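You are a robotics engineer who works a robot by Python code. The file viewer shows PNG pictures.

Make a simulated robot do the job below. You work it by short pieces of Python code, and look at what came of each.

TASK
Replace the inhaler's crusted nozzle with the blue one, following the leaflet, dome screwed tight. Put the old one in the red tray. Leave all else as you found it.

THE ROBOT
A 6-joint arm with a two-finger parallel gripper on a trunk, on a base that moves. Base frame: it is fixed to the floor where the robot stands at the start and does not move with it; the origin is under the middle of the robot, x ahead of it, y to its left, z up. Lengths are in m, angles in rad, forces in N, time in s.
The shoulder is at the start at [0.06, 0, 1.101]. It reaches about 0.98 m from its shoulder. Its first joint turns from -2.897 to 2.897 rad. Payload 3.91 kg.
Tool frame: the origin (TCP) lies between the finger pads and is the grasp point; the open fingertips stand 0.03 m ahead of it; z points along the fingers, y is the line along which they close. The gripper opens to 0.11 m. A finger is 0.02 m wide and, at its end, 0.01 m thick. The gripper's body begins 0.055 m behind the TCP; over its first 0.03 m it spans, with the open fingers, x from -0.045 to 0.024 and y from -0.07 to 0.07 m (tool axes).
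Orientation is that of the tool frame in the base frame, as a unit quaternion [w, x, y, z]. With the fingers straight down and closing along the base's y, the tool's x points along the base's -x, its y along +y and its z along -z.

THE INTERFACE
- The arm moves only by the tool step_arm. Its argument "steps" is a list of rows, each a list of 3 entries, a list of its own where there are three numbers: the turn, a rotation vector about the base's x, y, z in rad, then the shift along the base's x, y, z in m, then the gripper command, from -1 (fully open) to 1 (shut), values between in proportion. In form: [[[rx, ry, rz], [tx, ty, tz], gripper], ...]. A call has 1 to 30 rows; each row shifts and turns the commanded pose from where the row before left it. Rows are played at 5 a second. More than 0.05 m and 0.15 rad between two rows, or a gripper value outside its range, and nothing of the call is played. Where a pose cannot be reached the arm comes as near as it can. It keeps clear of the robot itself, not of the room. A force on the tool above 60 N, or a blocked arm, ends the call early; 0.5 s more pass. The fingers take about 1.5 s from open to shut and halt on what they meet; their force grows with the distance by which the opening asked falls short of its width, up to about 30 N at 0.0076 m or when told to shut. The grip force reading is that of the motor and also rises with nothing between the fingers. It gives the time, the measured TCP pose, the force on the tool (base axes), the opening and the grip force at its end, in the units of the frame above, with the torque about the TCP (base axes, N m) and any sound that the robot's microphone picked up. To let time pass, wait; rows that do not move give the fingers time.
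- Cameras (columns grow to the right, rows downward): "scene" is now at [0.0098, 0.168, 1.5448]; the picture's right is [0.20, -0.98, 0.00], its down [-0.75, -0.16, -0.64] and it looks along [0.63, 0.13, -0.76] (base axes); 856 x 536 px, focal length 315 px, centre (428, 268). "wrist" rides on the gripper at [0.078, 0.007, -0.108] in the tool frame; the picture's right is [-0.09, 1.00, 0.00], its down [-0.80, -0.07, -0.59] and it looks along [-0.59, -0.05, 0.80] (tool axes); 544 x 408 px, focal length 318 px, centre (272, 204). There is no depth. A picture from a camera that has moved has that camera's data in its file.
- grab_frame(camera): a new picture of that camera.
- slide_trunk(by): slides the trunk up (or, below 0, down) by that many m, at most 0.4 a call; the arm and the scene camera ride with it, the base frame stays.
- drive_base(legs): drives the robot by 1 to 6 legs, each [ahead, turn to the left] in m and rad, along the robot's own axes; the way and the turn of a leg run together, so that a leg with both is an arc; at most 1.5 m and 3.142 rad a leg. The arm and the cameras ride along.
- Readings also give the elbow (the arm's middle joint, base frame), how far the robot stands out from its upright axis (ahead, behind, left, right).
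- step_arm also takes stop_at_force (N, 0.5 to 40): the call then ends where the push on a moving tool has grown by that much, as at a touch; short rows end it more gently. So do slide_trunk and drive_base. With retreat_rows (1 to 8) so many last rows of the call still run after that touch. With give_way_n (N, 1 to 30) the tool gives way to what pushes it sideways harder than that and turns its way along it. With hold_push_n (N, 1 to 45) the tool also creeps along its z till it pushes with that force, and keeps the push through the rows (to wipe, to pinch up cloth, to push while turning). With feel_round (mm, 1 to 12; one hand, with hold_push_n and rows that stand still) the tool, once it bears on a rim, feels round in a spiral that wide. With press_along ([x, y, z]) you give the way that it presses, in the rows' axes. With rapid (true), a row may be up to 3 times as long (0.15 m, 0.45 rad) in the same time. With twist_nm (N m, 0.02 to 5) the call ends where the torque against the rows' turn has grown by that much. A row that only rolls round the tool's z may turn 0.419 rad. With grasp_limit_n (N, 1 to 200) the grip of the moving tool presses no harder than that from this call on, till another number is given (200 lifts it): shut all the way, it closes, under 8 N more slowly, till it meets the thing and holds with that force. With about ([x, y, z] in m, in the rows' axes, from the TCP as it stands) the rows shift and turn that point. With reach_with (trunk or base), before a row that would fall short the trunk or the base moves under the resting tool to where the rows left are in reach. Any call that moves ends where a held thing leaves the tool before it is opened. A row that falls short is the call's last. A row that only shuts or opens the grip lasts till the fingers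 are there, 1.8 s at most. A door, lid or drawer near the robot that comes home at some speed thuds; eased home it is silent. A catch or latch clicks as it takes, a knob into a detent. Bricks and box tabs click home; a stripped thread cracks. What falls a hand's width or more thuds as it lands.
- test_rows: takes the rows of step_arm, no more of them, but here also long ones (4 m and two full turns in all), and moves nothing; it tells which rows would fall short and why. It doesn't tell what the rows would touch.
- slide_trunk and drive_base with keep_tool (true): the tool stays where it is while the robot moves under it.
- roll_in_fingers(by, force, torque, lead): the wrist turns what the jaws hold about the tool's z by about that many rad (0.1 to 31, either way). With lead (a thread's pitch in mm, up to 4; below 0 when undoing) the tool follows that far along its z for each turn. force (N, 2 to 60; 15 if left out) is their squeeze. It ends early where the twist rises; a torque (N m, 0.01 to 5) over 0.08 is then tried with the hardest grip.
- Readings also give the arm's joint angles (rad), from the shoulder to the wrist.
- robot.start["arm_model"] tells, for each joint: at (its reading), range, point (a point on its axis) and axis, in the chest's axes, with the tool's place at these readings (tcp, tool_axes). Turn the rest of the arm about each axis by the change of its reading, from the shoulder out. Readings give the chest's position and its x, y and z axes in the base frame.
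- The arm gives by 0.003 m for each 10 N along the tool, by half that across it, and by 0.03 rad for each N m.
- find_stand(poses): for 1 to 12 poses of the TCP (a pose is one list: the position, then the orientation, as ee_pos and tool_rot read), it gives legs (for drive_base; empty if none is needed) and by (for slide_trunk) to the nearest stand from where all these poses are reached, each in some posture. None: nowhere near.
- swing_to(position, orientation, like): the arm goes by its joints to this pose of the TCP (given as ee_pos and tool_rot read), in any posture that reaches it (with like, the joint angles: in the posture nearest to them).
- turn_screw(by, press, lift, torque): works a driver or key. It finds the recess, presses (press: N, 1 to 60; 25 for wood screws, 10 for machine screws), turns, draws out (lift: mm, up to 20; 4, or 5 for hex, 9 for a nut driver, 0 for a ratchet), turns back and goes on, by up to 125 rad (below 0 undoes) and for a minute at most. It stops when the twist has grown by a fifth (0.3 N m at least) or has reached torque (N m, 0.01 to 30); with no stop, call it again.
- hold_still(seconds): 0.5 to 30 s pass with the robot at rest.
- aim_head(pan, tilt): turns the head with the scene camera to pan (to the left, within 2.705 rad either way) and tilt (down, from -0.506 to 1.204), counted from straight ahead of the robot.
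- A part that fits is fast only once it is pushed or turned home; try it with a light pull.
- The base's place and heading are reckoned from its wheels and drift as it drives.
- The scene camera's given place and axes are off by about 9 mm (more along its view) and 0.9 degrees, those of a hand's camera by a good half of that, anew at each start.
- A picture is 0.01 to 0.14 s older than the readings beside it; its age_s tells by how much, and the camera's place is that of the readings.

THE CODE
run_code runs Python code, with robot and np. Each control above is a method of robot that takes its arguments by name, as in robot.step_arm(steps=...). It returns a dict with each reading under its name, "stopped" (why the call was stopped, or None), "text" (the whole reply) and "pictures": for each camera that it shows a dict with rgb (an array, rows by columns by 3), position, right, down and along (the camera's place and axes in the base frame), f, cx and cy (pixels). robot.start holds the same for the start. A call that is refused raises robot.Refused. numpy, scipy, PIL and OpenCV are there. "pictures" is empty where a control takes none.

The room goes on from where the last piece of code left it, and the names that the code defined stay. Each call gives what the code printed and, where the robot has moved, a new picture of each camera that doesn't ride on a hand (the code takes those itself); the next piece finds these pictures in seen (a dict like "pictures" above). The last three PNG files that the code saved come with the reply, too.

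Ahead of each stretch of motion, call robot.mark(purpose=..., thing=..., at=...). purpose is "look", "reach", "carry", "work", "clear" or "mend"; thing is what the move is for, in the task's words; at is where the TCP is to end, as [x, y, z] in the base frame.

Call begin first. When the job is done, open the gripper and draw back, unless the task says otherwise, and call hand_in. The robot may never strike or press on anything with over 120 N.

Request:
begin()

```text
The code runs in /workdir/runs/start0.
t: 0.0
ee_pos: [0.3028, -0.2125, 1.1144]
tool_rot: [0.0, 0.0, 1.0, 0.0]
ft_force: [-0.3, -0.1, -0.4]
wrist_torque: [0.0, -0.02, 0.0]
gripper_width: 0.11
finger_force: 0.0
joint angles: [0.717, -0.099, 0.0, 2.285, 0.0, 0.956, -0.717]
elbow: [0.0595, 0.0029, 1.5019]
trunk travel left (down, up): [-0.526, 0.084]
robot x, y, heading: [0.0048, -0.0015, 0.003]
stands out: [0.361, 0.26, 0.263, 0.282]
chest position: [0.0003, -0.0002, 1.0997]
chest axes: [[1.0, 0.0, 0.0], [0.0, 1.0, 0.0], [0.0, 0.0, 1.0]]
head pan, tilt: [0.206, 0.871]
at 0 s; pictures: scene
```

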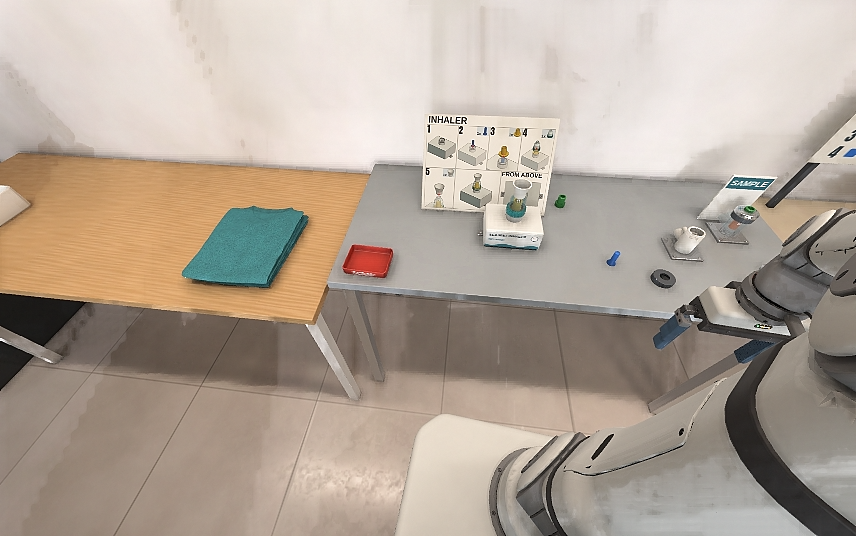

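```python
from PIL import Image
import cv2, json
print(robot.start.keys())
print(robot.start['arm_model'])
p=robot.start['pictures']['scene']
print({k:v for k,v in p.items() if k!='rgb'})
def crop(p,x0,y0,x1,y1,s,name):
    im=Image.fromarray(p['rgb'] if isinstance(p,dict) else p).crop((x0,y0,x1,y1))
    im=im.resize((int((x1-x0)*s),int((y1-y0)*s)),Image.LANCZOS); im.save(name)
crop(p,410,100,590,260,6,'a.png')
crop(p,580,150,800,310,5,'b.png')
w=robot.grab_frame(camera='wrist')
print(w.keys())
w=w['pictures']['wrist']
crop(w,0,0,544,408,2,'c.png')
print({k:v for k,v in w.items() if k!='rgb'})
```

```text
dict_keys(['stopped', 'text', 't', 'ee_pos', 'tool_rot', 'ft_force', 'wrist_torque', 'gripper_width', 'finger_force', 'joint angles', 'elbow', 'trunk travel left (down, up)', 'robot x, y, heading', 'stands out', 'chest position', 'chest axes', 'head pan, tilt', 'pictures', 'arm_model'])
{'at': [0.7175, -0.09896, 0.0, 2.28499, 0.0, 0.95574, -0.7175], 'range': [[-2.86234, 2.86234], [-1.46608, 2.05949], [0.0, 0.0], [0.03491, 2.56563], [-2.86234, 2.86234], [-2.00713, 2.00713], [-3.00197, 3.00197]], 'point': [[0.06, 0.0, -0.1598], [0.06, 0.0, 0.0002], [0.051, 0.0078, 0.1196], [0.0585, 0.0013, 0.4019], [0.1478, -0.0767, 0.3645], [0.3026, -0.2118, 0.2193], [0.3026, -0.2118, 0.1493]], 'axis': [[0.0, 0.0, -1.0], [0.6575, 0.7535, 0.0], [0.0, 0.0, 0.0], [0.6575, 0.7535, 0.0], [0.6153, -0.5369, -0.5771], [0.6575, 0.7535, 0.0], [-0.0001, 0.0001, -1.0]], 'slides': [False, False, False, False, False, False, False], 'tcp': [0.3026, -0.2117, 0.0143], 'tool_axes': [[-1.0, 0.0, 0.0001], [0.0, 1.0, 0.0001], [-0.0001, 0.0001, -1.0]]}
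{'position': array([0.0098, 0.168 , 1.5448]), 'right': array([ 0.2041, -0.979 ,  0.    ]), 'down': array([-0.7485, -0.156 , -0.6445]), 'along': array([ 0.6309,  0.1315, -0.7646]), 'f': 314.8, 'cx': 428.0, 'cy': 268.0, 'age_s': 0.03}
dict_keys(['stopped', 'text', 'taken', 'pictures'])
{'position': array([ 0.2248, -0.2054,  1.2237]), 'right': array([ 8.770e-02,  9.961e-01, -5.000e-04]), 'down': array([ 0.8018, -0.0702,  0.5935]), 'along': array([ 0.5912, -0.0524, -0.8048]), 'f': 317.8, 'cx': 272.0, 'cy': 204.0, 'age_s': 0.037}
at 0 s; pictures: a.png, b.png, c.png
```

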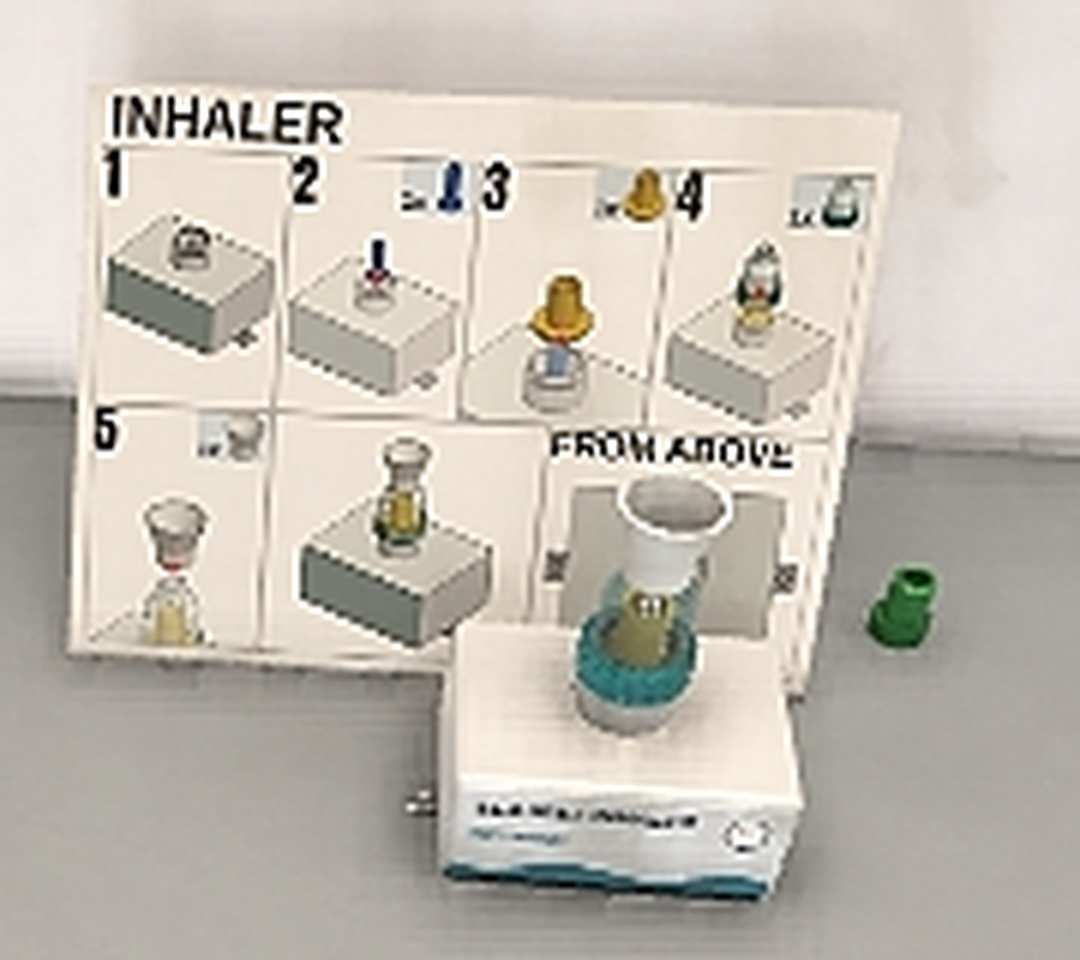

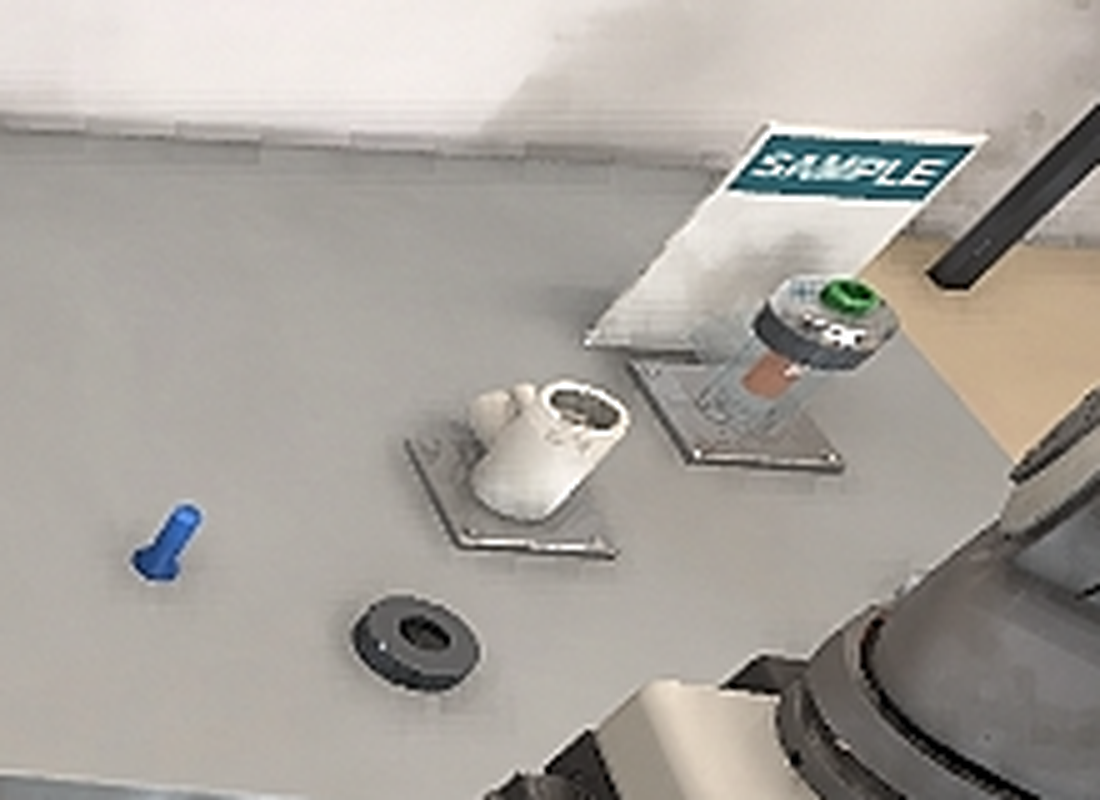

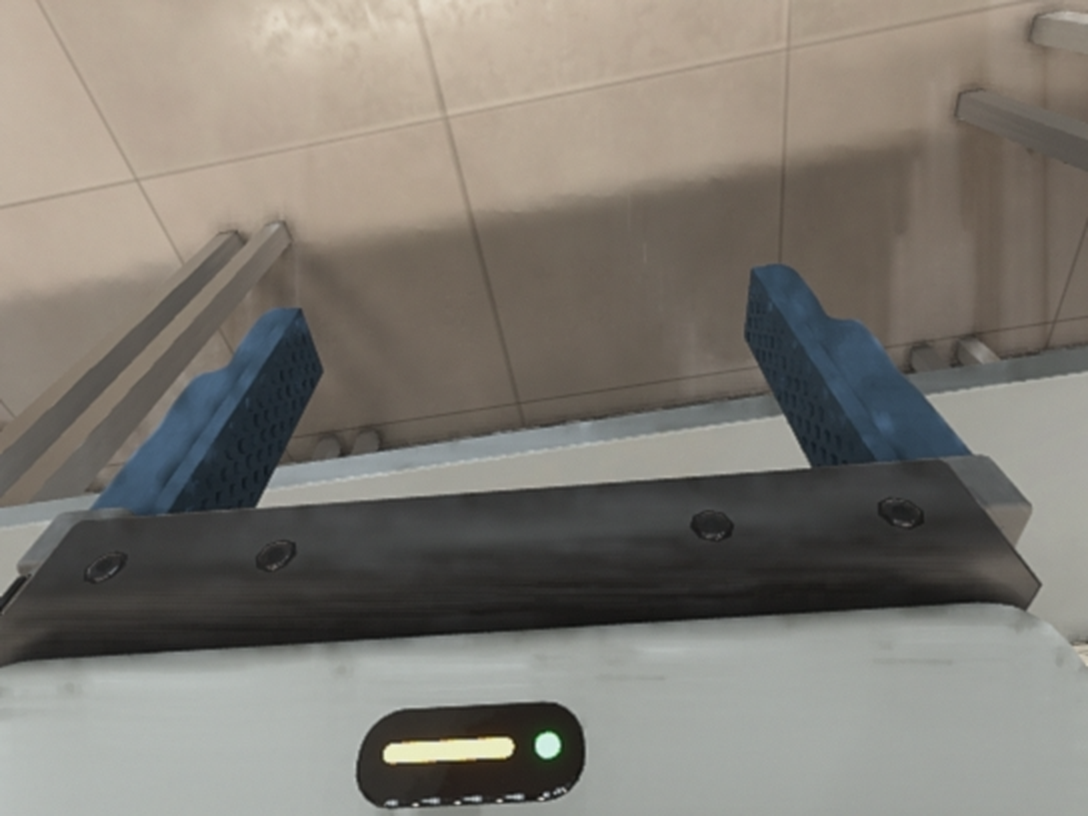

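```python
def ray(p,u,v):
    d=p['along']+p['right']*(u-p['cx'])/p['f']+p['down']*(v-p['cy'])/p['f']
    return np.array(p['position']),d/np.linalg.norm(d)
def onz(p,u,v,z):
    o,d=ray(p,u,v); return o+d*(z-o[2])/d[2]
def proj(p,X):
    d=np.array(X)-p['position']; z=d@p['along']
    return np.array([p['cx']+p['f']*(d@p['right'])/z,p['cy']+p['f']*(d@p['down'])/z])
p0=p
print(onz(p,379,380,0), onz(p,355,399,0), onz(p,654,412,0))
for z in (0.7,0.75,0.8,0.85):
    print(z,[onz(p,*uv,z).round(3) for uv in [(328,283),(374,164),(348,291),(512,249),(612,263),(368,262),(670,313)]])
crop(p,300,230,460,420,5,'a.png')
```

```text
[0.5271085  0.52297212 0.        ] [0.41677844 0.60715812 0.        ] [ 0.64415577 -0.7691601   0.        ]
0.7 [array([0.573, 0.63 , 0.7  ]), array([1.301, 0.705, 0.7  ]), array([0.556, 0.552, 0.7  ]), array([0.86 , 0.028, 0.7  ]), array([ 0.863, -0.323,  0.7  ]), array([0.691, 0.529, 0.7  ]), array([ 0.681, -0.466,  0.7  ])]
0.75 [array([0.54 , 0.603, 0.75 ]), array([1.225, 0.674, 0.75 ]), array([0.523, 0.529, 0.75 ]), array([0.81 , 0.036, 0.75 ]), array([ 0.813, -0.294,  0.75 ]), array([0.65 , 0.507, 0.75 ]), array([ 0.641, -0.429,  0.75 ])]
0.8 [array([0.507, 0.575, 0.8  ]), array([1.148, 0.642, 0.8  ]), array([0.491, 0.506, 0.8  ]), array([0.76 , 0.045, 0.8  ]), array([ 0.762, -0.265,  0.8  ]), array([0.61 , 0.486, 0.8  ]), array([ 0.602, -0.391,  0.8  ])]
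0.85 [array([0.473, 0.548, 0.85 ]), array([1.072, 0.61 , 0.85 ]), array([0.459, 0.484, 0.85 ]), array([0.709, 0.053, 0.85 ]), array([ 0.712, -0.236,  0.85 ]), array([0.57 , 0.465, 0.85 ]), array([ 0.562, -0.354,  0.85 ])]
at 0 s; pictures: a.png
```

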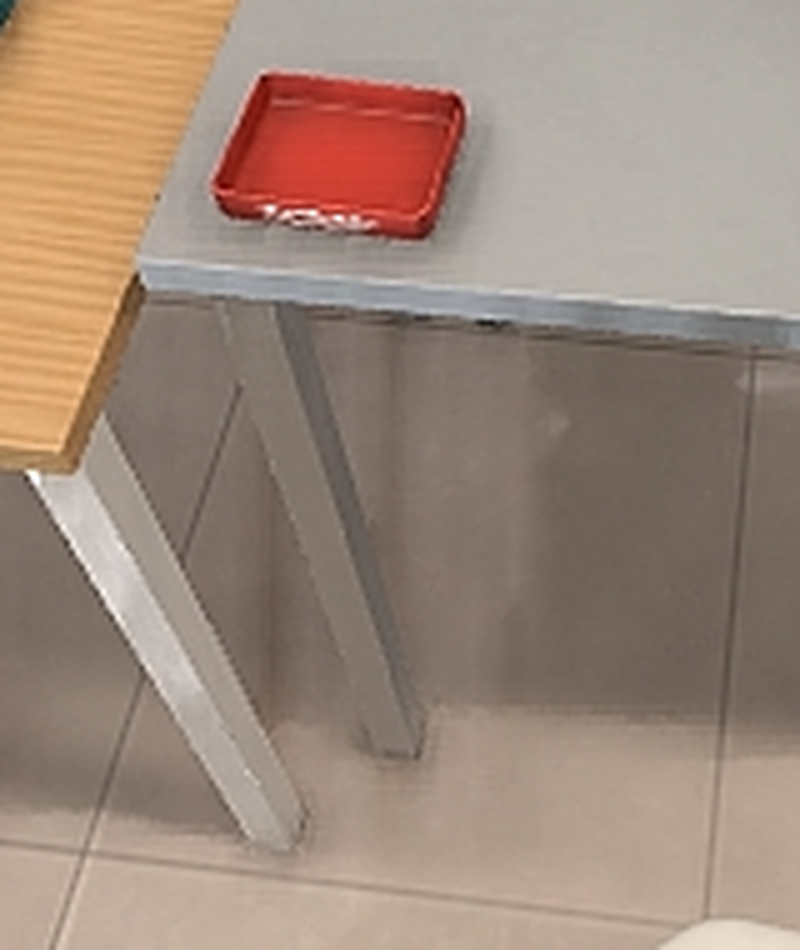

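```python
robot.mark(purpose='reach',thing='inhaler',at=[0.52,-0.21,1.114])
r=robot.drive_base(legs=[[0.22,0.0]])
print(r['text'])
p1=robot.grab_frame(camera='scene')['pictures']['scene']
w1=robot.grab_frame(camera='wrist')['pictures']['wrist']
r=robot.slide_trunk(by=-0.15,keep_tool=True)
print(r['text'])
p2=robot.grab_frame(camera='scene')['pictures']['scene']
w2=robot.grab_frame(camera='wrist')['pictures']['wrist']
crop(p1,0,0,856,536,1,'a.png')
crop(w2,0,0,544,408,2,'c.png')
```

```text
t: 2.4
ee_pos: [0.5187, -0.2101, 1.1147]
tool_rot: [0.0, 0.0, 1.0, 0.0]
ft_force: [-0.6, -0.6, -0.3]
wrist_torque: [0.01, 0.02, -0.01]
gripper_width: 0.11
finger_force: 0.1
joint angles: [0.717, -0.099, 0.0, 2.285, 0.0, 0.956, -0.717]
elbow: [0.2739, 0.0015, 1.5018]
trunk travel left (down, up): [-0.526, 0.084]
robot x, y, heading: [0.2147, 0.0002, -0.0]
stands out: [0.361, 0.26, 0.263, 0.282]
chest position: [0.2156, 0.0004, 1.1009]
chest axes: [[1.0, 0.0006, 0.0003], [-0.0006, 1.0, 0.0], [-0.0003, 0.0, 1.0]]
head pan, tilt: [0.206, 0.871]
t: 5.1
ee_pos: [0.519, -0.2099, 1.1151]
tool_rot: [0.0, 0.0, 1.0, 0.0]
ft_force: [0.1, -0.6, 0.9]
wrist_torque: [0.01, 0.01, -0.01]
gripper_width: 0.11
finger_force: 0.1
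joint angles: [0.717, -0.216, 0.0, 1.967, 0.0, 1.391, -0.717]
elbow: [0.2413, 0.0315, 1.3494]
trunk travel left (down, up): [-0.376, 0.234]
robot x, y, heading: [0.2146, 0.0002, -0.0]
stands out: [0.358, 0.26, 0.263, 0.282]
chest position: [0.2155, 0.0012, 0.9509]
chest axes: [[1.0, 0.0005, 0.0], [-0.0005, 1.0, 0.0], [0.0, 0.0, 1.0]]
head pan, tilt: [0.206, 0.871]
at 5 s; pictures: scene, a.png, c.png
```

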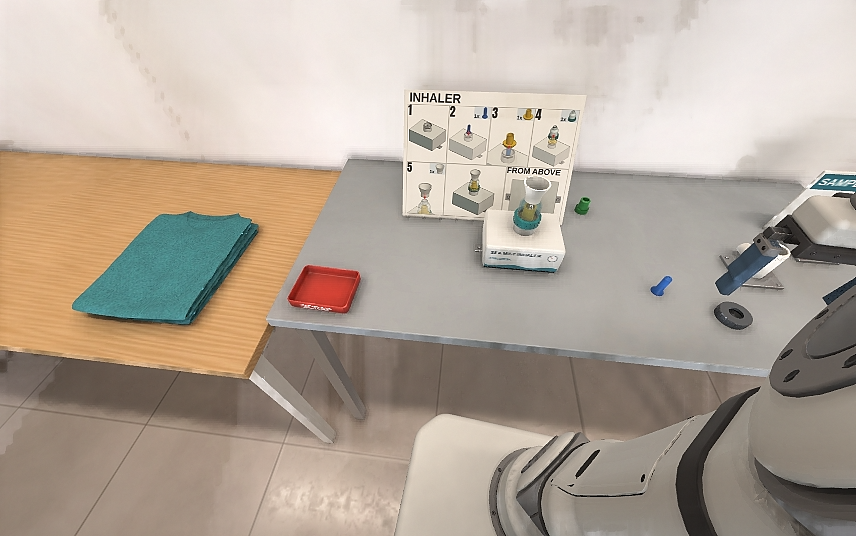

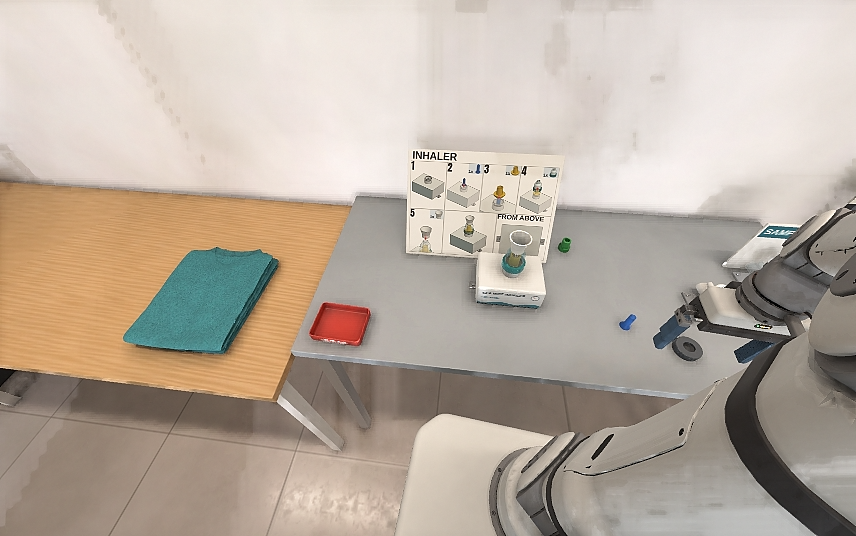

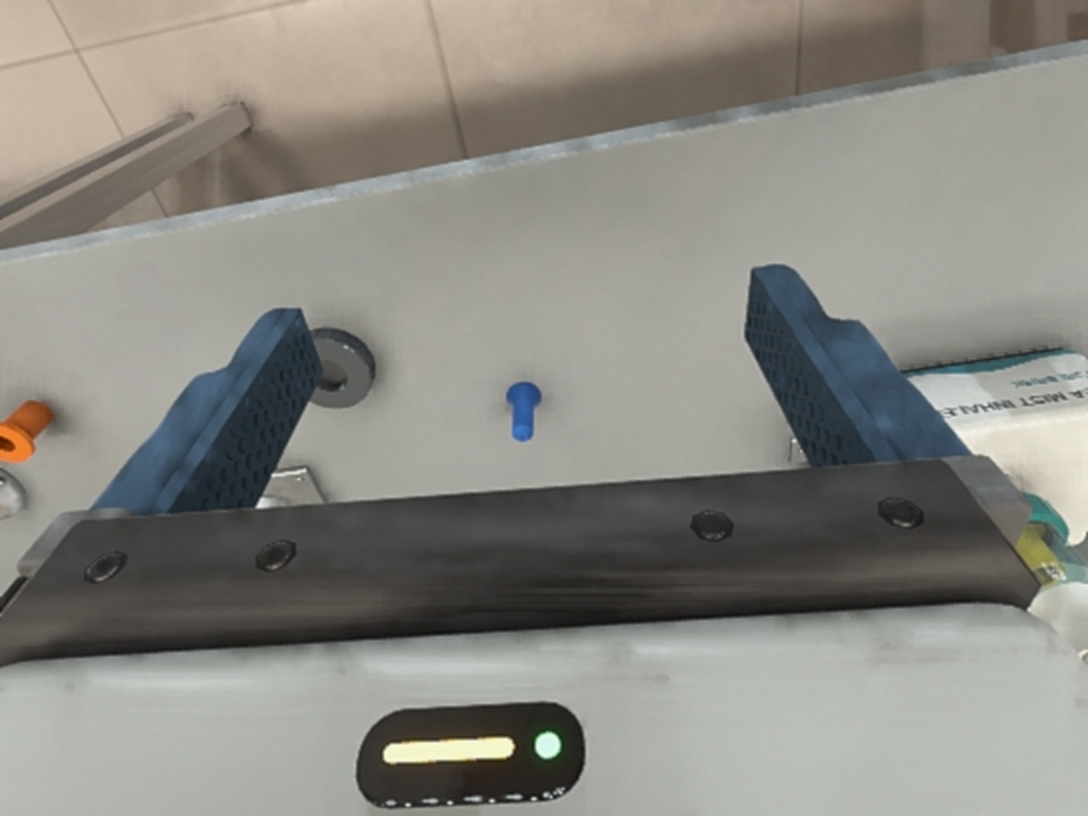

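```python
def grab(cam,n=1):
    ps=[robot.grab_frame(camera=cam)['pictures'][cam] for i in range(n)]
    q=dict(ps[0]); q['rgb']=np.mean([a['rgb'].astype(float) for a in ps],0).round().astype(np.uint8); return q
p2=grab('scene',4)
crop(p2,398,82,500,222,8,'a.png')
crop(p2,488,82,598,172,10,'b.png')
crop(p2,470,165,590,285,8,'c.png')
```

```text
at 5 s; pictures: a.png, b.png, c.png
```

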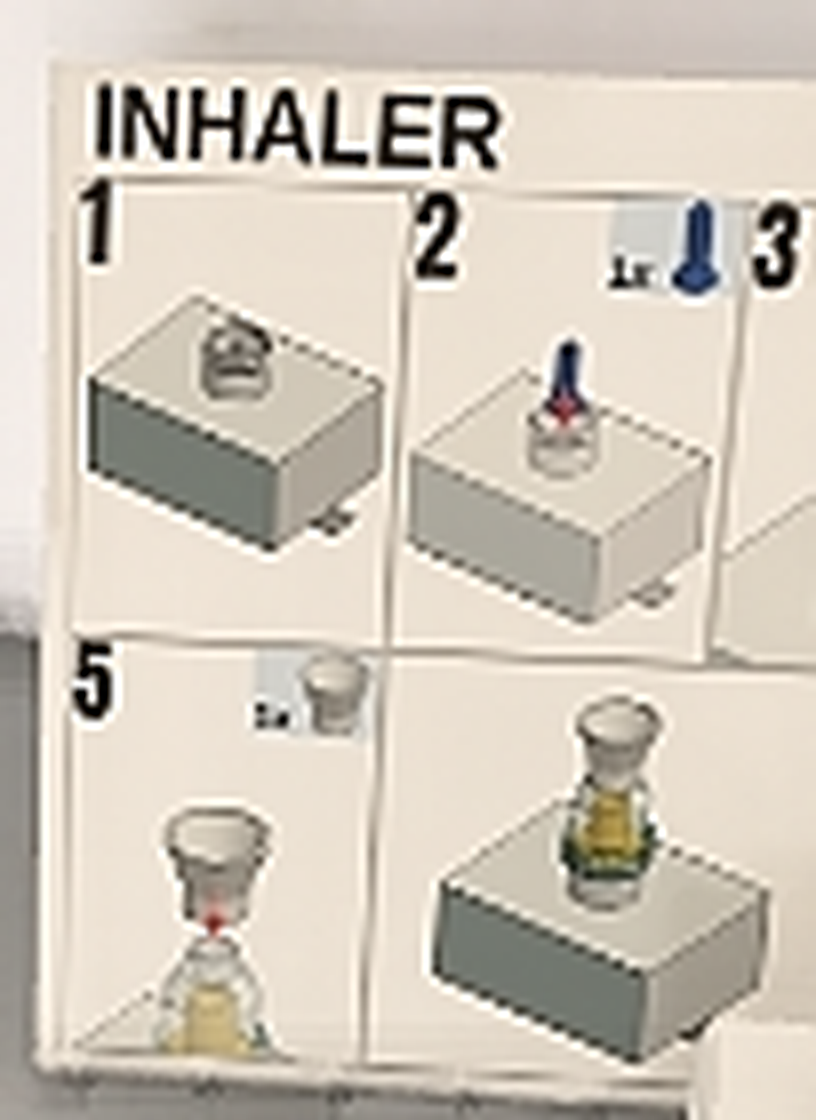

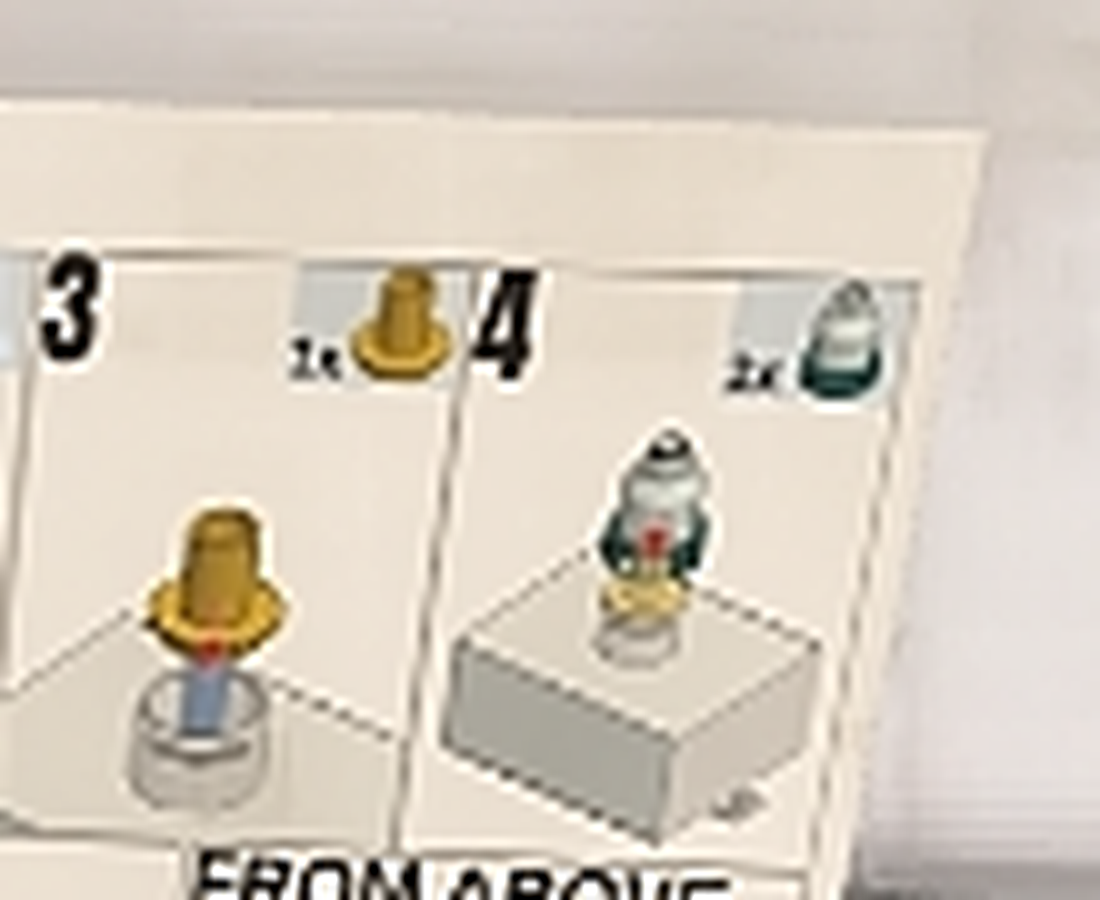

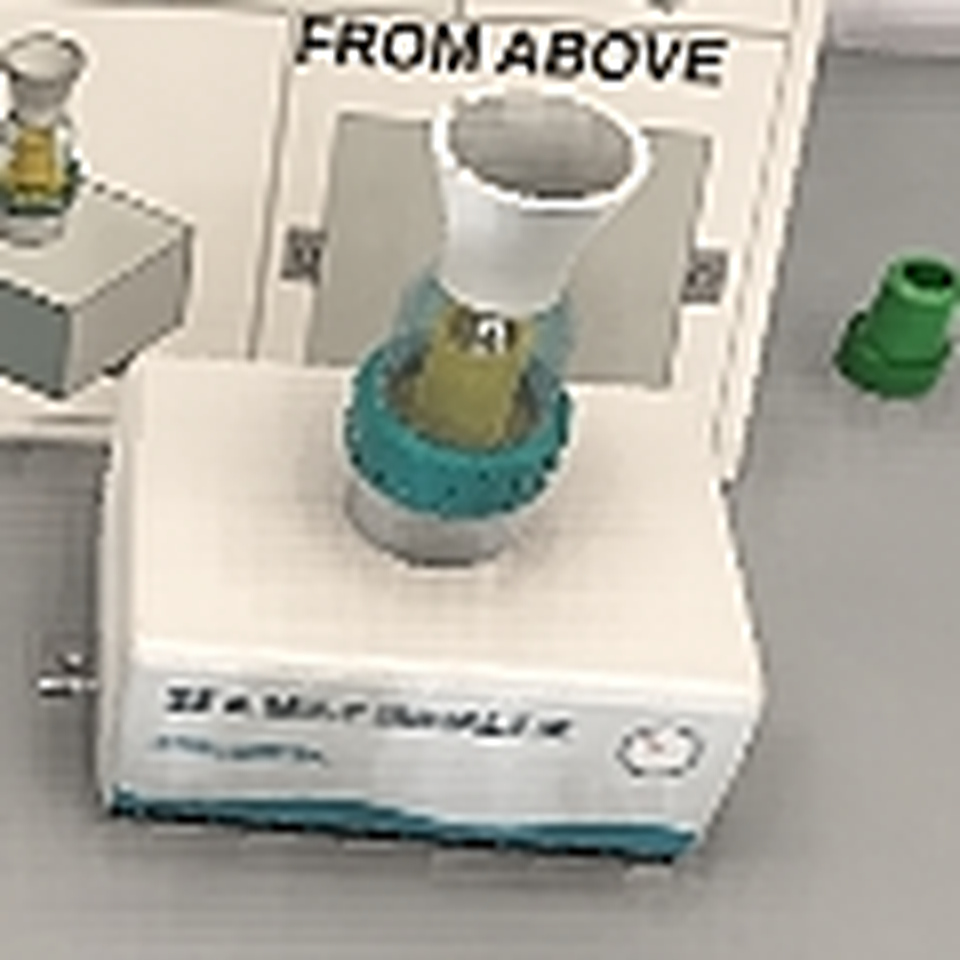

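```python
def tri(obs):
    A=np.zeros((3,3));b=np.zeros(3)
    for p,u,v in obs:
        o,d=ray(p,u,v); M=np.eye(3)-np.outer(d,d); A+=M;b+=M@o
    X=np.linalg.solve(A,b)
    return X,[ (proj(p,X)-[u,v]).round(1) for p,u,v in obs]
def gcrop(p,x0,y0,x1,y1,s,name,step=10,pts=None):
    rgb=p['rgb'] if isinstance(p,dict) else p
    im=np.array(Image.fromarray(rgb).crop((x0,y0,x1,y1)).resize((int((x1-x0)*s),int((y1-y0)*s)),Image.BICUBIC))
    if step:
        for x in range((x0//step+1)*step,x1,step):
            X=int((x-x0)*s); cv2.line(im,(X,0),(X,8),(255,0,0),1); cv2.putText(im,str(x),(X-12,20),0,0.4,(255,0,0),1)
        for y in range((y0//step+1)*step,y1,step):
            Y=int((y-y0)*s); cv2.line(im,(0,Y),(8,Y),(255,0,0),1); cv2.putText(im,str(y),(10,Y+4),0,0.4,(255,0,0),1)
    if pts is not None:
        for q in pts:
            cv2.circle(im,(int((q[0]-x0)*s*16),int((q[1]-y0)*s*16)),16,(255,0,255),-1,cv2.LINE_AA,4)
    if name: Image.fromarray(im).save(name)
    return im
print('funnel rim',tri([(p0,410+675/6,100+510/6),(p1,520,238),(p2,470+540/8,165+148/8)]))
a=gcrop(p1,465,215,565,315,9,'a.png')
b=np.hstack([gcrop(p0,592,240,632,280,10,None),gcrop(p1,607,302,647,342,10,None),gcrop(p2,640,266,680,306,10,None)])
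Image.fromarray(b).save('b.png')
gcrop(w2,230,175,290,235,12,'c.png');
```

```text
funnel rim (array([0.79121783, 0.06354772, 1.02299535]), [array([-0.7, -0.3]), array([ 0.7, -0. ]), array([0.2, 0.5])])
at 5 s; pictures: a.png, b.png, c.png
```

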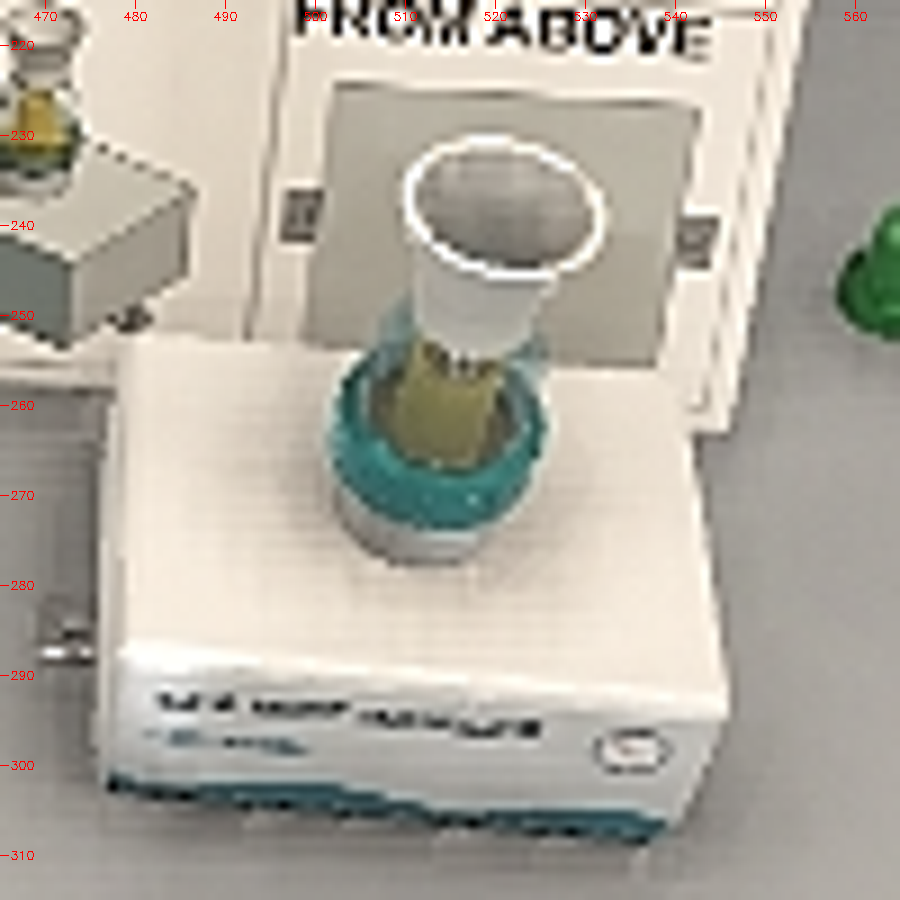

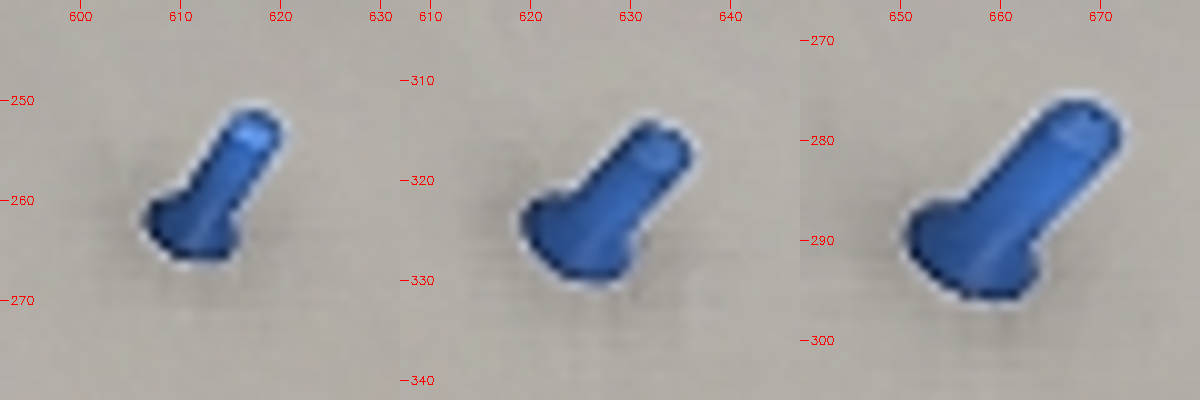

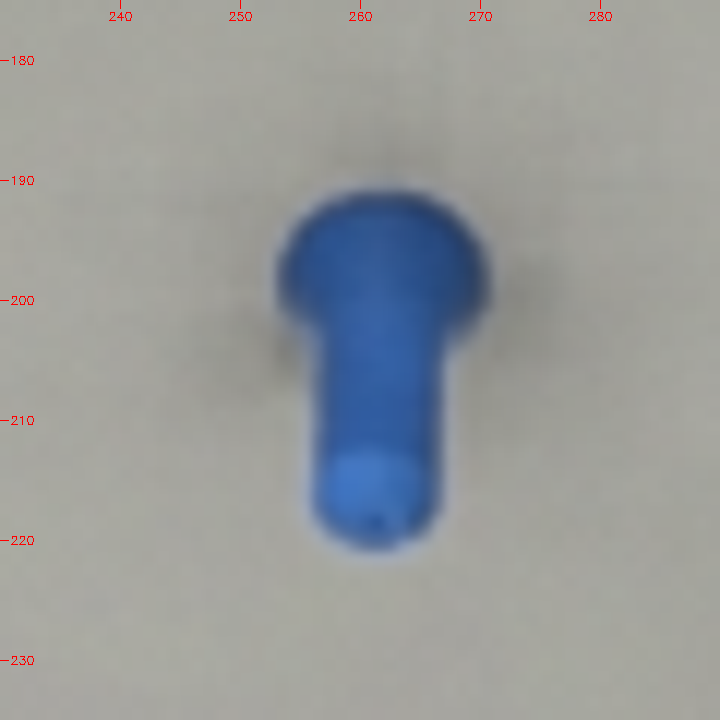

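```python
print('funnel rim',tri([(p0,410+675/6,100+510/6),(p1,521,238.2),(p2,470+540/8,165+148/8)]))
print('nozzle foot scene',tri([(p0,611,262.5),(p1,624.7,325.6),(p2,657.2,290.7)]))
print('nozzle foot all',tri([(p0,611,262.5),(p1,624.7,325.6),(p2,657.2,290.7),(w2,261.9,198)]))
print('nozzle top all',tri([(p0,617.7,253),(p1,633.3,316.8),(p2,668.7,278.3),(w2,261.4,217.5)]))
print('box front right top',tri([(p0,410+802/6,100+802/6),(p1,545.7,294.2),(p2,470+765/8,165+708/8)]))
print('box front left top',tri([(p0,410+458/6,100+772/6),(p1,478.3,288.5),(p2,470+135/8,165+660/8)]))
print('box front right bot',tri([(p0,410+770/6,100+900/6),(p1,538,308.6),(p2,470+690/8,165+862/8)]))
print('box back left top',tri([(p0,410+462/6,100+625/6),(p1,479.8,252.5),(p2,470+148/8,165+358/8)]))
print('ring top c',tri([(p0,410+637/6,100+645/6),(p1,514,261),(p2,470+462/8,165+402/8)]))
print('tray c',tri([(p0,368.5,259),(p1,340.5,322),(p2,324.5,286)]))
print('leaflet TL',tri([(p0,424.7,114),(p1,408,149),(p2,404,89.5)]))
print('leaflet TR',tri([(p0,560,119),(p1,564.5,154),(p2,587,95.3)]))
```

```text
funnel rim (array([0.79054686, 0.06287608, 1.02345044]), [array([-0.4, -0.2]), array([ 0. , -0.1]), array([0.6, 0.5])])
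nozzle foot scene (array([ 0.72331048, -0.23837   ,  0.83883078]), [array([-0.3,  0.2]), array([ 0. , -0.2]), array([ 0.5, -0.1])])
nozzle foot all (array([ 0.72509881, -0.24179567,  0.83319394]), [array([-0. ,  1.2]), array([0.2, 0.6]), array([0.5, 1.1]), array([1.7, 4.5])])
nozzle top all (array([ 0.72706555, -0.24278495,  0.87492574]), [array([-0.1,  0.8]), array([0. , 0.2]), array([0.4, 1.1]), array([1. , 3.4])])
box front right top (array([ 0.7230637 , -0.02242552,  0.91320362]), [array([-0.5,  0.7]), array([0.1, 0.1]), array([ 0.7, -1. ])])
box front left top (array([0.69576714, 0.14141915, 0.92596905]), [array([-0.4,  0.8]), array([0.1, 0.4]), array([ 0.4, -1.6])])
box front right bot (array([ 0.72812032, -0.02469169,  0.84185406]), [array([-1. ,  0.2]), array([0.8, 0. ]), array([ 0.4, -0.2])])
box back left top (array([0.83494221, 0.1484491 , 0.90791639]), [array([-0.3, -0.1]), array([0.5, 0.1]), array([-0.2,  0.1])])
ring top c (array([0.78790071, 0.06327514, 0.94507091]), [array([-0.2,  0.1]), array([-0.1, -0.1]), array([0.5, 0. ])])
tray c (array([0.57192893, 0.46282444, 0.86209032]), [array([-0.3, -0.2]), array([-0.2,  0.3]), array([ 0.6, -0.1])])
leaflet TL (array([0.99160421, 0.38443016, 1.10119271]), [array([-0.4,  0. ]), array([-0.1,  0.2]), array([ 0.7, -0.3])])
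leaflet TR (array([ 1.07391539, -0.03534389,  1.08933688]), [array([-0. , -0.4]), array([0.6, 0.3]), array([-0.7,  0.3])])
at 5 s; pictures: none, as the robot has not moved
```

```python
from scipy.spatial.transform import Rotation as Rot
def Rq(q): return Rot.from_quat([q[1],q[2],q[3],q[0]]).as_matrix()
cur=r
def toolpose(r): return np.array(r['ee_pos']),Rq(r['tool_rot'])
w2=grab('wrist',4)
P,R=toolpose(r)
print(R.T@(w2['position']-P),R.T@w2['right'],R.T@w2['down'],R.T@w2['along'])
pts=[proj(w2,P+R@np.array([x,y,z])) for x in(-.01,.01) for y in (-.055,.055,-.065,.065) for z in (0.03,)]
pts+=[proj(w2,P+R@np.array([x,y,z])) for x in(-.01,.01) for y in (-.055,.055) for z in (0.0,)]
print(np.round(pts,1))
gcrop(w2,60,140,180,270,7,'a.png',pts=pts);gcrop(w2,355,120,475,250,7,'b.png',pts=pts);
print(robot.grab_frame(camera='wrist')['text'])
```

```text
[ 0.0778  0.0055 -0.1096] [-8.630e-02  9.963e-01 -1.000e-04] [-0.8016 -0.0695 -0.5938] [-0.5916 -0.0512  0.8046]
[[171.9 188.2]
 [383.8 172.6]
 [153.3 189.6]
 [403.8 171.2]
 [160.8 154.3]
 [388.9 136.2]
 [140.8 155.8]
 [410.5 134.5]
 [155.  225.1]
 [403.4 208.3]
 [140.3 188.2]
 [411.4 168.2]]
taken
at 5 s; pictures: a.png, b.png
```

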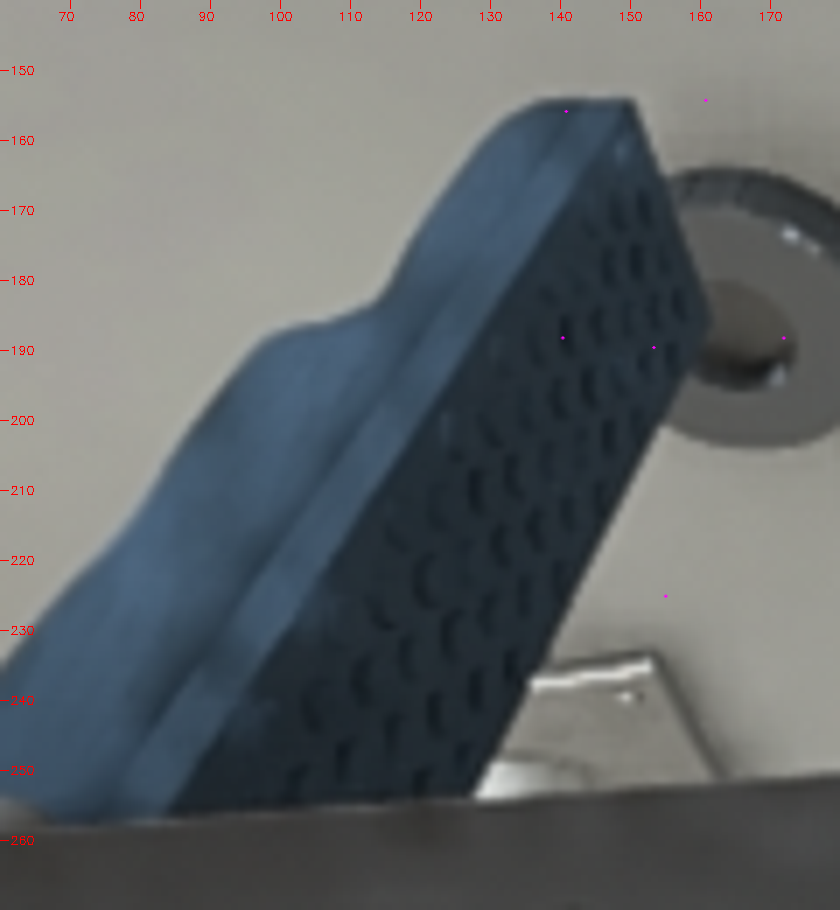

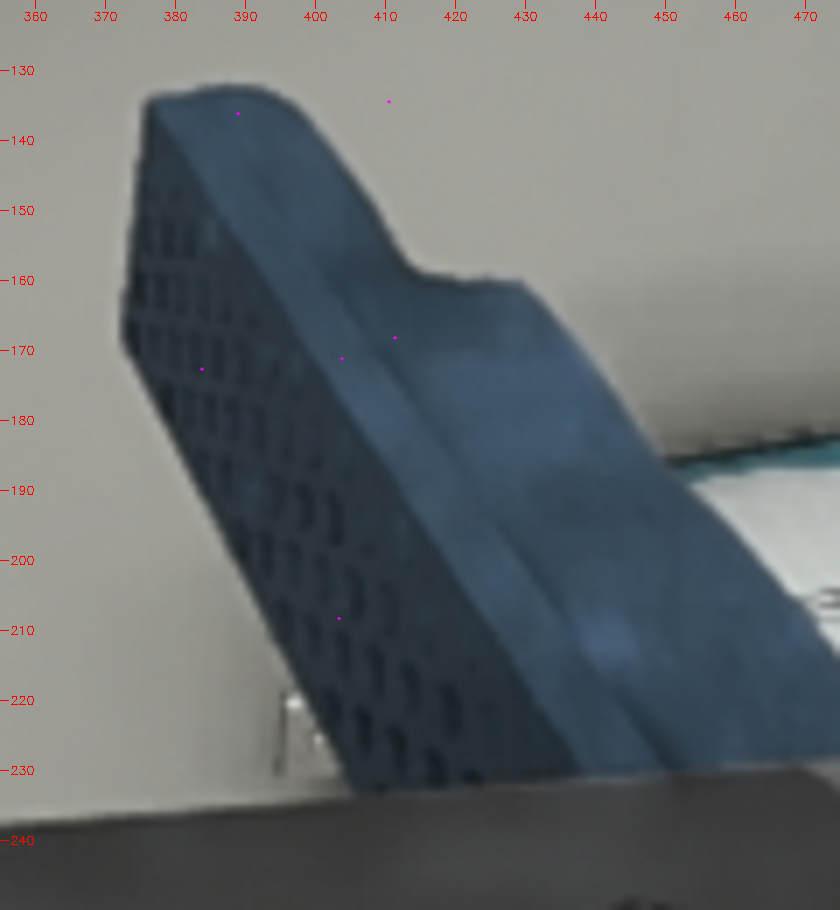

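```python
from scipy.optimize import least_squares
C0=np.array([0.078,0.0065,-0.109])
RC0=np.stack([R.T@w2['right'],R.T@w2['down'],R.T@w2['along']],1)
u_,s_,vt_=np.linalg.svd(RC0); RC0=u_@vt_
def wcam(c,P=np.zeros(3),R=np.eye(3),rgb=None):
    Rc=R@Rot.from_rotvec(c[3:6]).as_matrix()@RC0
    return dict(position=P+R@(C0+c[:3]),right=Rc[:,0],down=Rc[:,1],along=Rc[:,2],f=317.8,cx=272.,cy=204.,rgb=rgb)
fc=[((.01,-.055,.03),(150.3,154)),((-.01,-.055,.03),(161.3,186.5)),((.01,.055,.03),(376,134)),((-.01,.055,.03),(372.3,168.5))]
fl=[((.01,-.055),(83,257.5)),((-.01,-.055),(127.5,254)),((.01,.055),(439,231)),((-.01,.055),(405.5,233.5))]
def fres(c,wx=0.01,zt=0.03,wy=0.055):
    cam=wcam(c);e=[]
    for X,uv in fc: e+=list(proj(cam,(X[0]/.01*wx,X[1]/.055*wy,zt))-uv)
    for X,uv in fl:
        a=proj(cam,(X[0]/.01*wx,X[1]/.055*wy,0.03));b=proj(cam,(X[0]/.01*wx,X[1]/.055*wy,-0.02));d=(b-a)/np.linalg.norm(b-a)
        e.append(d[0]*(uv[1]-a[1])-d[1]*(uv[0]-a[0]))
    return np.array(e)
s=least_squares(lambda c:np.r_[fres(c)/0.5,c[:3]/0.004,c[3:]/0.006],np.zeros(6))
cal=s.x;print(cal.round(4),fres(cal).round(1), np.sqrt(np.diag(np.linalg.inv(s.jac.T@s.jac))).round(4))
wc=wcam(cal,P,R,w2['rgb'])
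print('nozzle foot all',tri([(p0,611,262.5),(p1,624.7,325.6),(p2,657.2,290.7),(wc,261.9,198)]))
print('nozzle top all',tri([(p0,617.7,253),(p1,633.3,316.8),(p2,668.7,278.3),(wc,261.4,217.5)]))
```

```text
[-0.0007  0.0041 -0.0017 -0.0065 -0.0038  0.0055] [-0.6 -0.9  0.5  0.4  0.1 -0.8 -0.2  1.1 -0.6  1.3  0.3 -0.7] [0.0003 0.0005 0.0005 0.0023 0.0031 0.0027]
nozzle foot all (array([ 0.7188182 , -0.23623116,  0.84182723]), [array([-0.4,  0.6]), array([0. , 0.6]), array([0.7, 0.6]), array([0.7, 2.8])])
nozzle top all (array([ 0.72053583, -0.23720336,  0.88316209]), [array([-0.4,  0.2]), array([-0.2,  0.3]), array([0.7, 0.7]), array([0.2, 1.9])])
at 5 s; pictures: none, as the robot has not moved
```

```python
R0=Rq([0,0,1,0])
class S: pass
st=S(); st.P=np.array([0.5188,-0.2100,1.1149]); st.R=R0.copy(); st.g=-1.0; st.r=r
def gw(w): return float(np.clip(1-2*w/0.11,-1,1))
def Rz(a): return Rot.from_rotvec([0,0,a]).as_matrix()
def show(r):
    ks=['t','ee_pos','tool_rot','ft_force','wrist_torque','gripper_width','finger_force']
    print({k:r.get(k) for k in ks},'stopped:',r['stopped'])
    known=('t:','ee_pos','tool_rot','ft_force','wrist_torque','gripper_width','finger_force','joint angles','elbow','trunk travel','robot x','stands out','chest','head pan')
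    for l in r['text'].split('\n'):
        if not l.startswith(known): print('  >>',l)
def plan(way,Rt=None,g=None,v=0.035,w=0.12,rad=0.03,nmin=2,gfrac=(0,1),rfrac=(0,1)):
    pts=[st.P]+[np.array(a,float) for a in way]
    # round the corners
    path=[pts[0]]
    for i in range(1,len(pts)-1):
        a,b,c=pts[i-1],pts[i],pts[i+1]
        la,lc=np.linalg.norm(b-a),np.linalg.norm(c-b)
        q=min(rad,la*0.5,lc*0.5)
        A=b+(a-b)/la*q;C=b+(c-b)/lc*q
        for t in np.linspace(0,1,9): path.append((1-t)**2*A+2*t*(1-t)*b+t*t*C)
    path.append(pts[-1]); path=np.array(path)
    sl=np.r_[0,np.cumsum(np.linalg.norm(np.diff(path,axis=0),axis=1))]
    rv=Rot.from_matrix((st.R if Rt is None else Rt)@st.R.T).as_rotvec() if (Rt is None or np.ndim(Rt)==2) else np.array(Rt,float)
    ang=np.linalg.norm(rv)/(rfrac[1]-rfrac[0])
    g=st.g if g is None else g
    n=nmin
    while True:
        k=np.arange(n)+0.5; ramp=min(2.5,n/2)
        vel=np.minimum(1,np.minimum(k,n-k)/ramp); f=np.r_[0,np.cumsum(vel)]/vel.sum()
        if np.diff(f).max()*sl[-1]<=v and np.diff(f).max()*ang<=w: break
        n+=1
    Ps=np.stack([np.interp(f*sl[-1],sl,path[:,j]) for j in range(3)],1) if sl[-1]>1e-9 else np.repeat(path[:1],n+1,0)
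    fr=np.clip((f-rfrac[0])/(rfrac[1]-rfrac[0]),0,1); fg=np.clip((f-gfrac[0])/(gfrac[1]-gfrac[0]),0,1)
    rows=[[list(rv*(fr[i+1]-fr[i])),list(Ps[i+1]-Ps[i]),float(st.g+(g-st.g)*fg[i+1])] for i in range(n)]
    return rows
def play(rows,quiet=False,**kw):
    for i in range(0,len(rows),30):
        ch=rows[i:i+30]
        r=robot.step_arm(steps=[[[float(x) for x in a],[float(x) for x in b],float(c)] for a,b,c in ch],**kw)
        st.r=r
        for a,b,c in ch: st.P=st.P+np.array(b); st.R=Rot.from_rotvec(a).as_matrix()@st.R; st.g=c
        if r['stopped'] or any(k in kw for k in('hold_push_n','give_way_n')):
            st.P=np.array(r['ee_pos']); st.R=Rq(r['tool_rot'])
            if r['stopped']: break
    if not quiet: show(r); print('cmd',st.P.round(4),'err mm',((np.array(r['ee_pos'])-st.P)*1000).round(1))
    return r
def go(way,Rt=None,g=None,kw={},**k):
    return play(plan(way,Rt,g,**k),**kw)
W={}
def shot(name,n=3):
    q=grab('wrist',n); P,R=toolpose(st.r)
    W[name]=dict(rgb=q['rgb'],P=P,R=R,Pc=st.P.copy(),Rc=st.R.copy(),raw={k:v for k,v in q.items() if k!='rgb'},gwid=st.r['gripper_width'])
    return cam(name)
def cam(name,c=None):
    d=W[name]; return wcam(cal if c is None else c,d['P'],d['R'],d['rgb'])
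W['w2']=dict(rgb=w2['rgb'],P=P,R=R,Pc=st.P.copy(),Rc=R0,raw={k:v for k,v in w2.items() if k!='rgb'},gwid=0.11)
robot.mark(purpose='reach',thing='mouthpiece',at=[0.787,0.063,1.02])
go([[0.715,-0.005,1.115]])
c=shot('a1')
gcrop(c,0,0,544,408,2,'a.png',step=50);
```

```text
{'t': 7.8, 'ee_pos': [0.7142, -0.0058, 1.1152], 'tool_rot': [0.0, 0.0, 1.0, 0.0], 'ft_force': [-0.1, 0.0, 0.3], 'wrist_torque': [-0.06, -0.04, 0.02], 'gripper_width': 0.11, 'finger_force': 0.1} stopped: None
  >> joints allow a turn about the tool's z of: [2.967, -2.967]
cmd [ 0.715 -0.005  1.115] err mm [-0.8 -0.8  0.2]
at 8 s; pictures: scene, a.png
```

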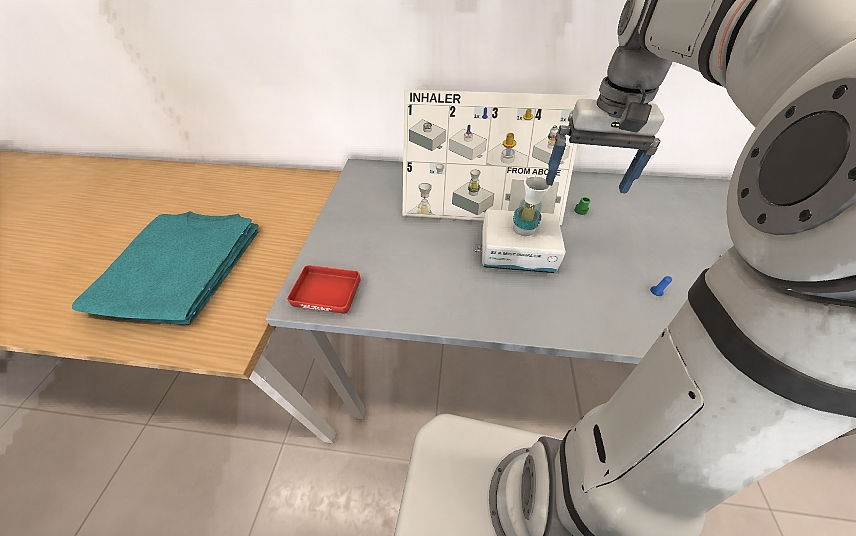

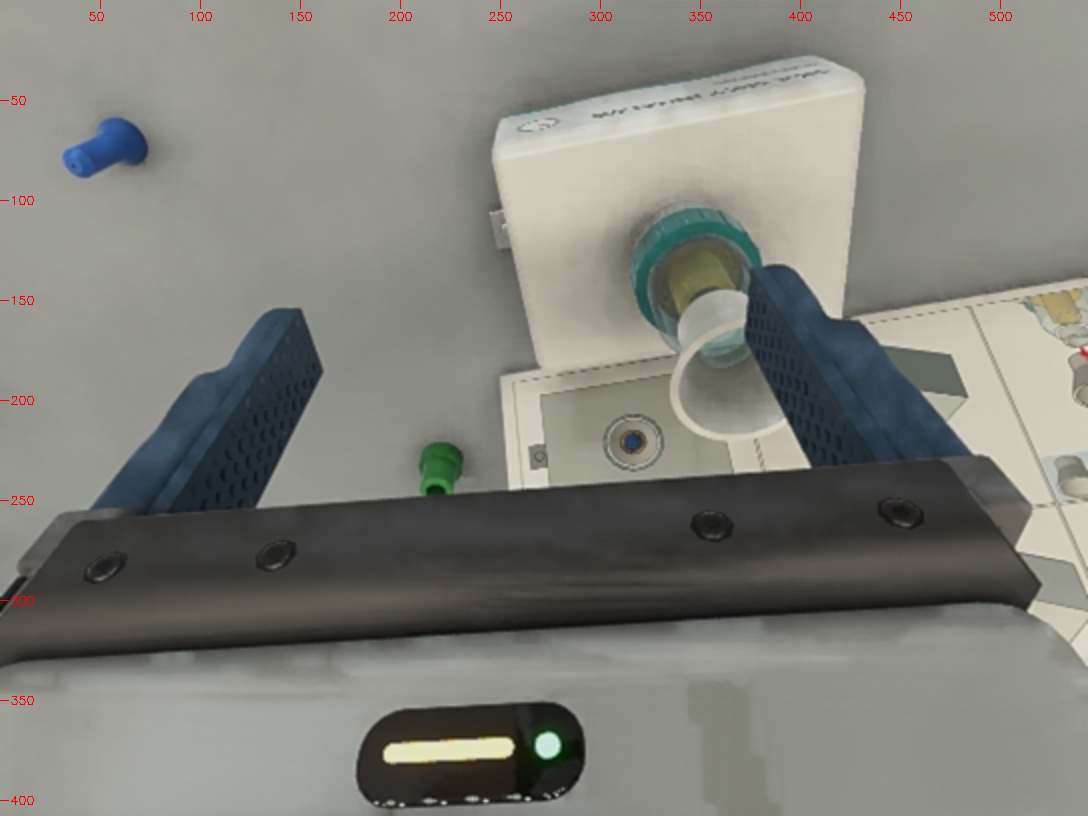

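```python
sA1=seen['scene']
go([[0.78,0.062,1.09],[0.785,0.063,1.072]],g=gw(0.085))
c=shot('a2')
gcrop(c,0,0,544,408,2,'a.png',step=50);
gcrop(c,190,20,350,200,6,'b.png',step=10);
gcrop(cam('a1'),300,90,420,230,7,'c.png',step=10);
```

```text
{'t': 9.6, 'ee_pos': [0.7848, 0.0607, 1.0721], 'tool_rot': [0.002, 0.0, 1.0, -0.001], 'ft_force': [-0.6, 0.2, -0.3], 'wrist_torque': [0.01, -0.01, 0.0], 'gripper_width': 0.0896, 'finger_force': 0.0} stopped: None
  >> joints allow a turn about the tool's z of: [2.793, -3.142]
cmd [0.785 0.063 1.072] err mm [-0.2 -2.3  0.1]
at 10 s; pictures: scene, a.png, b.png, c.png
```

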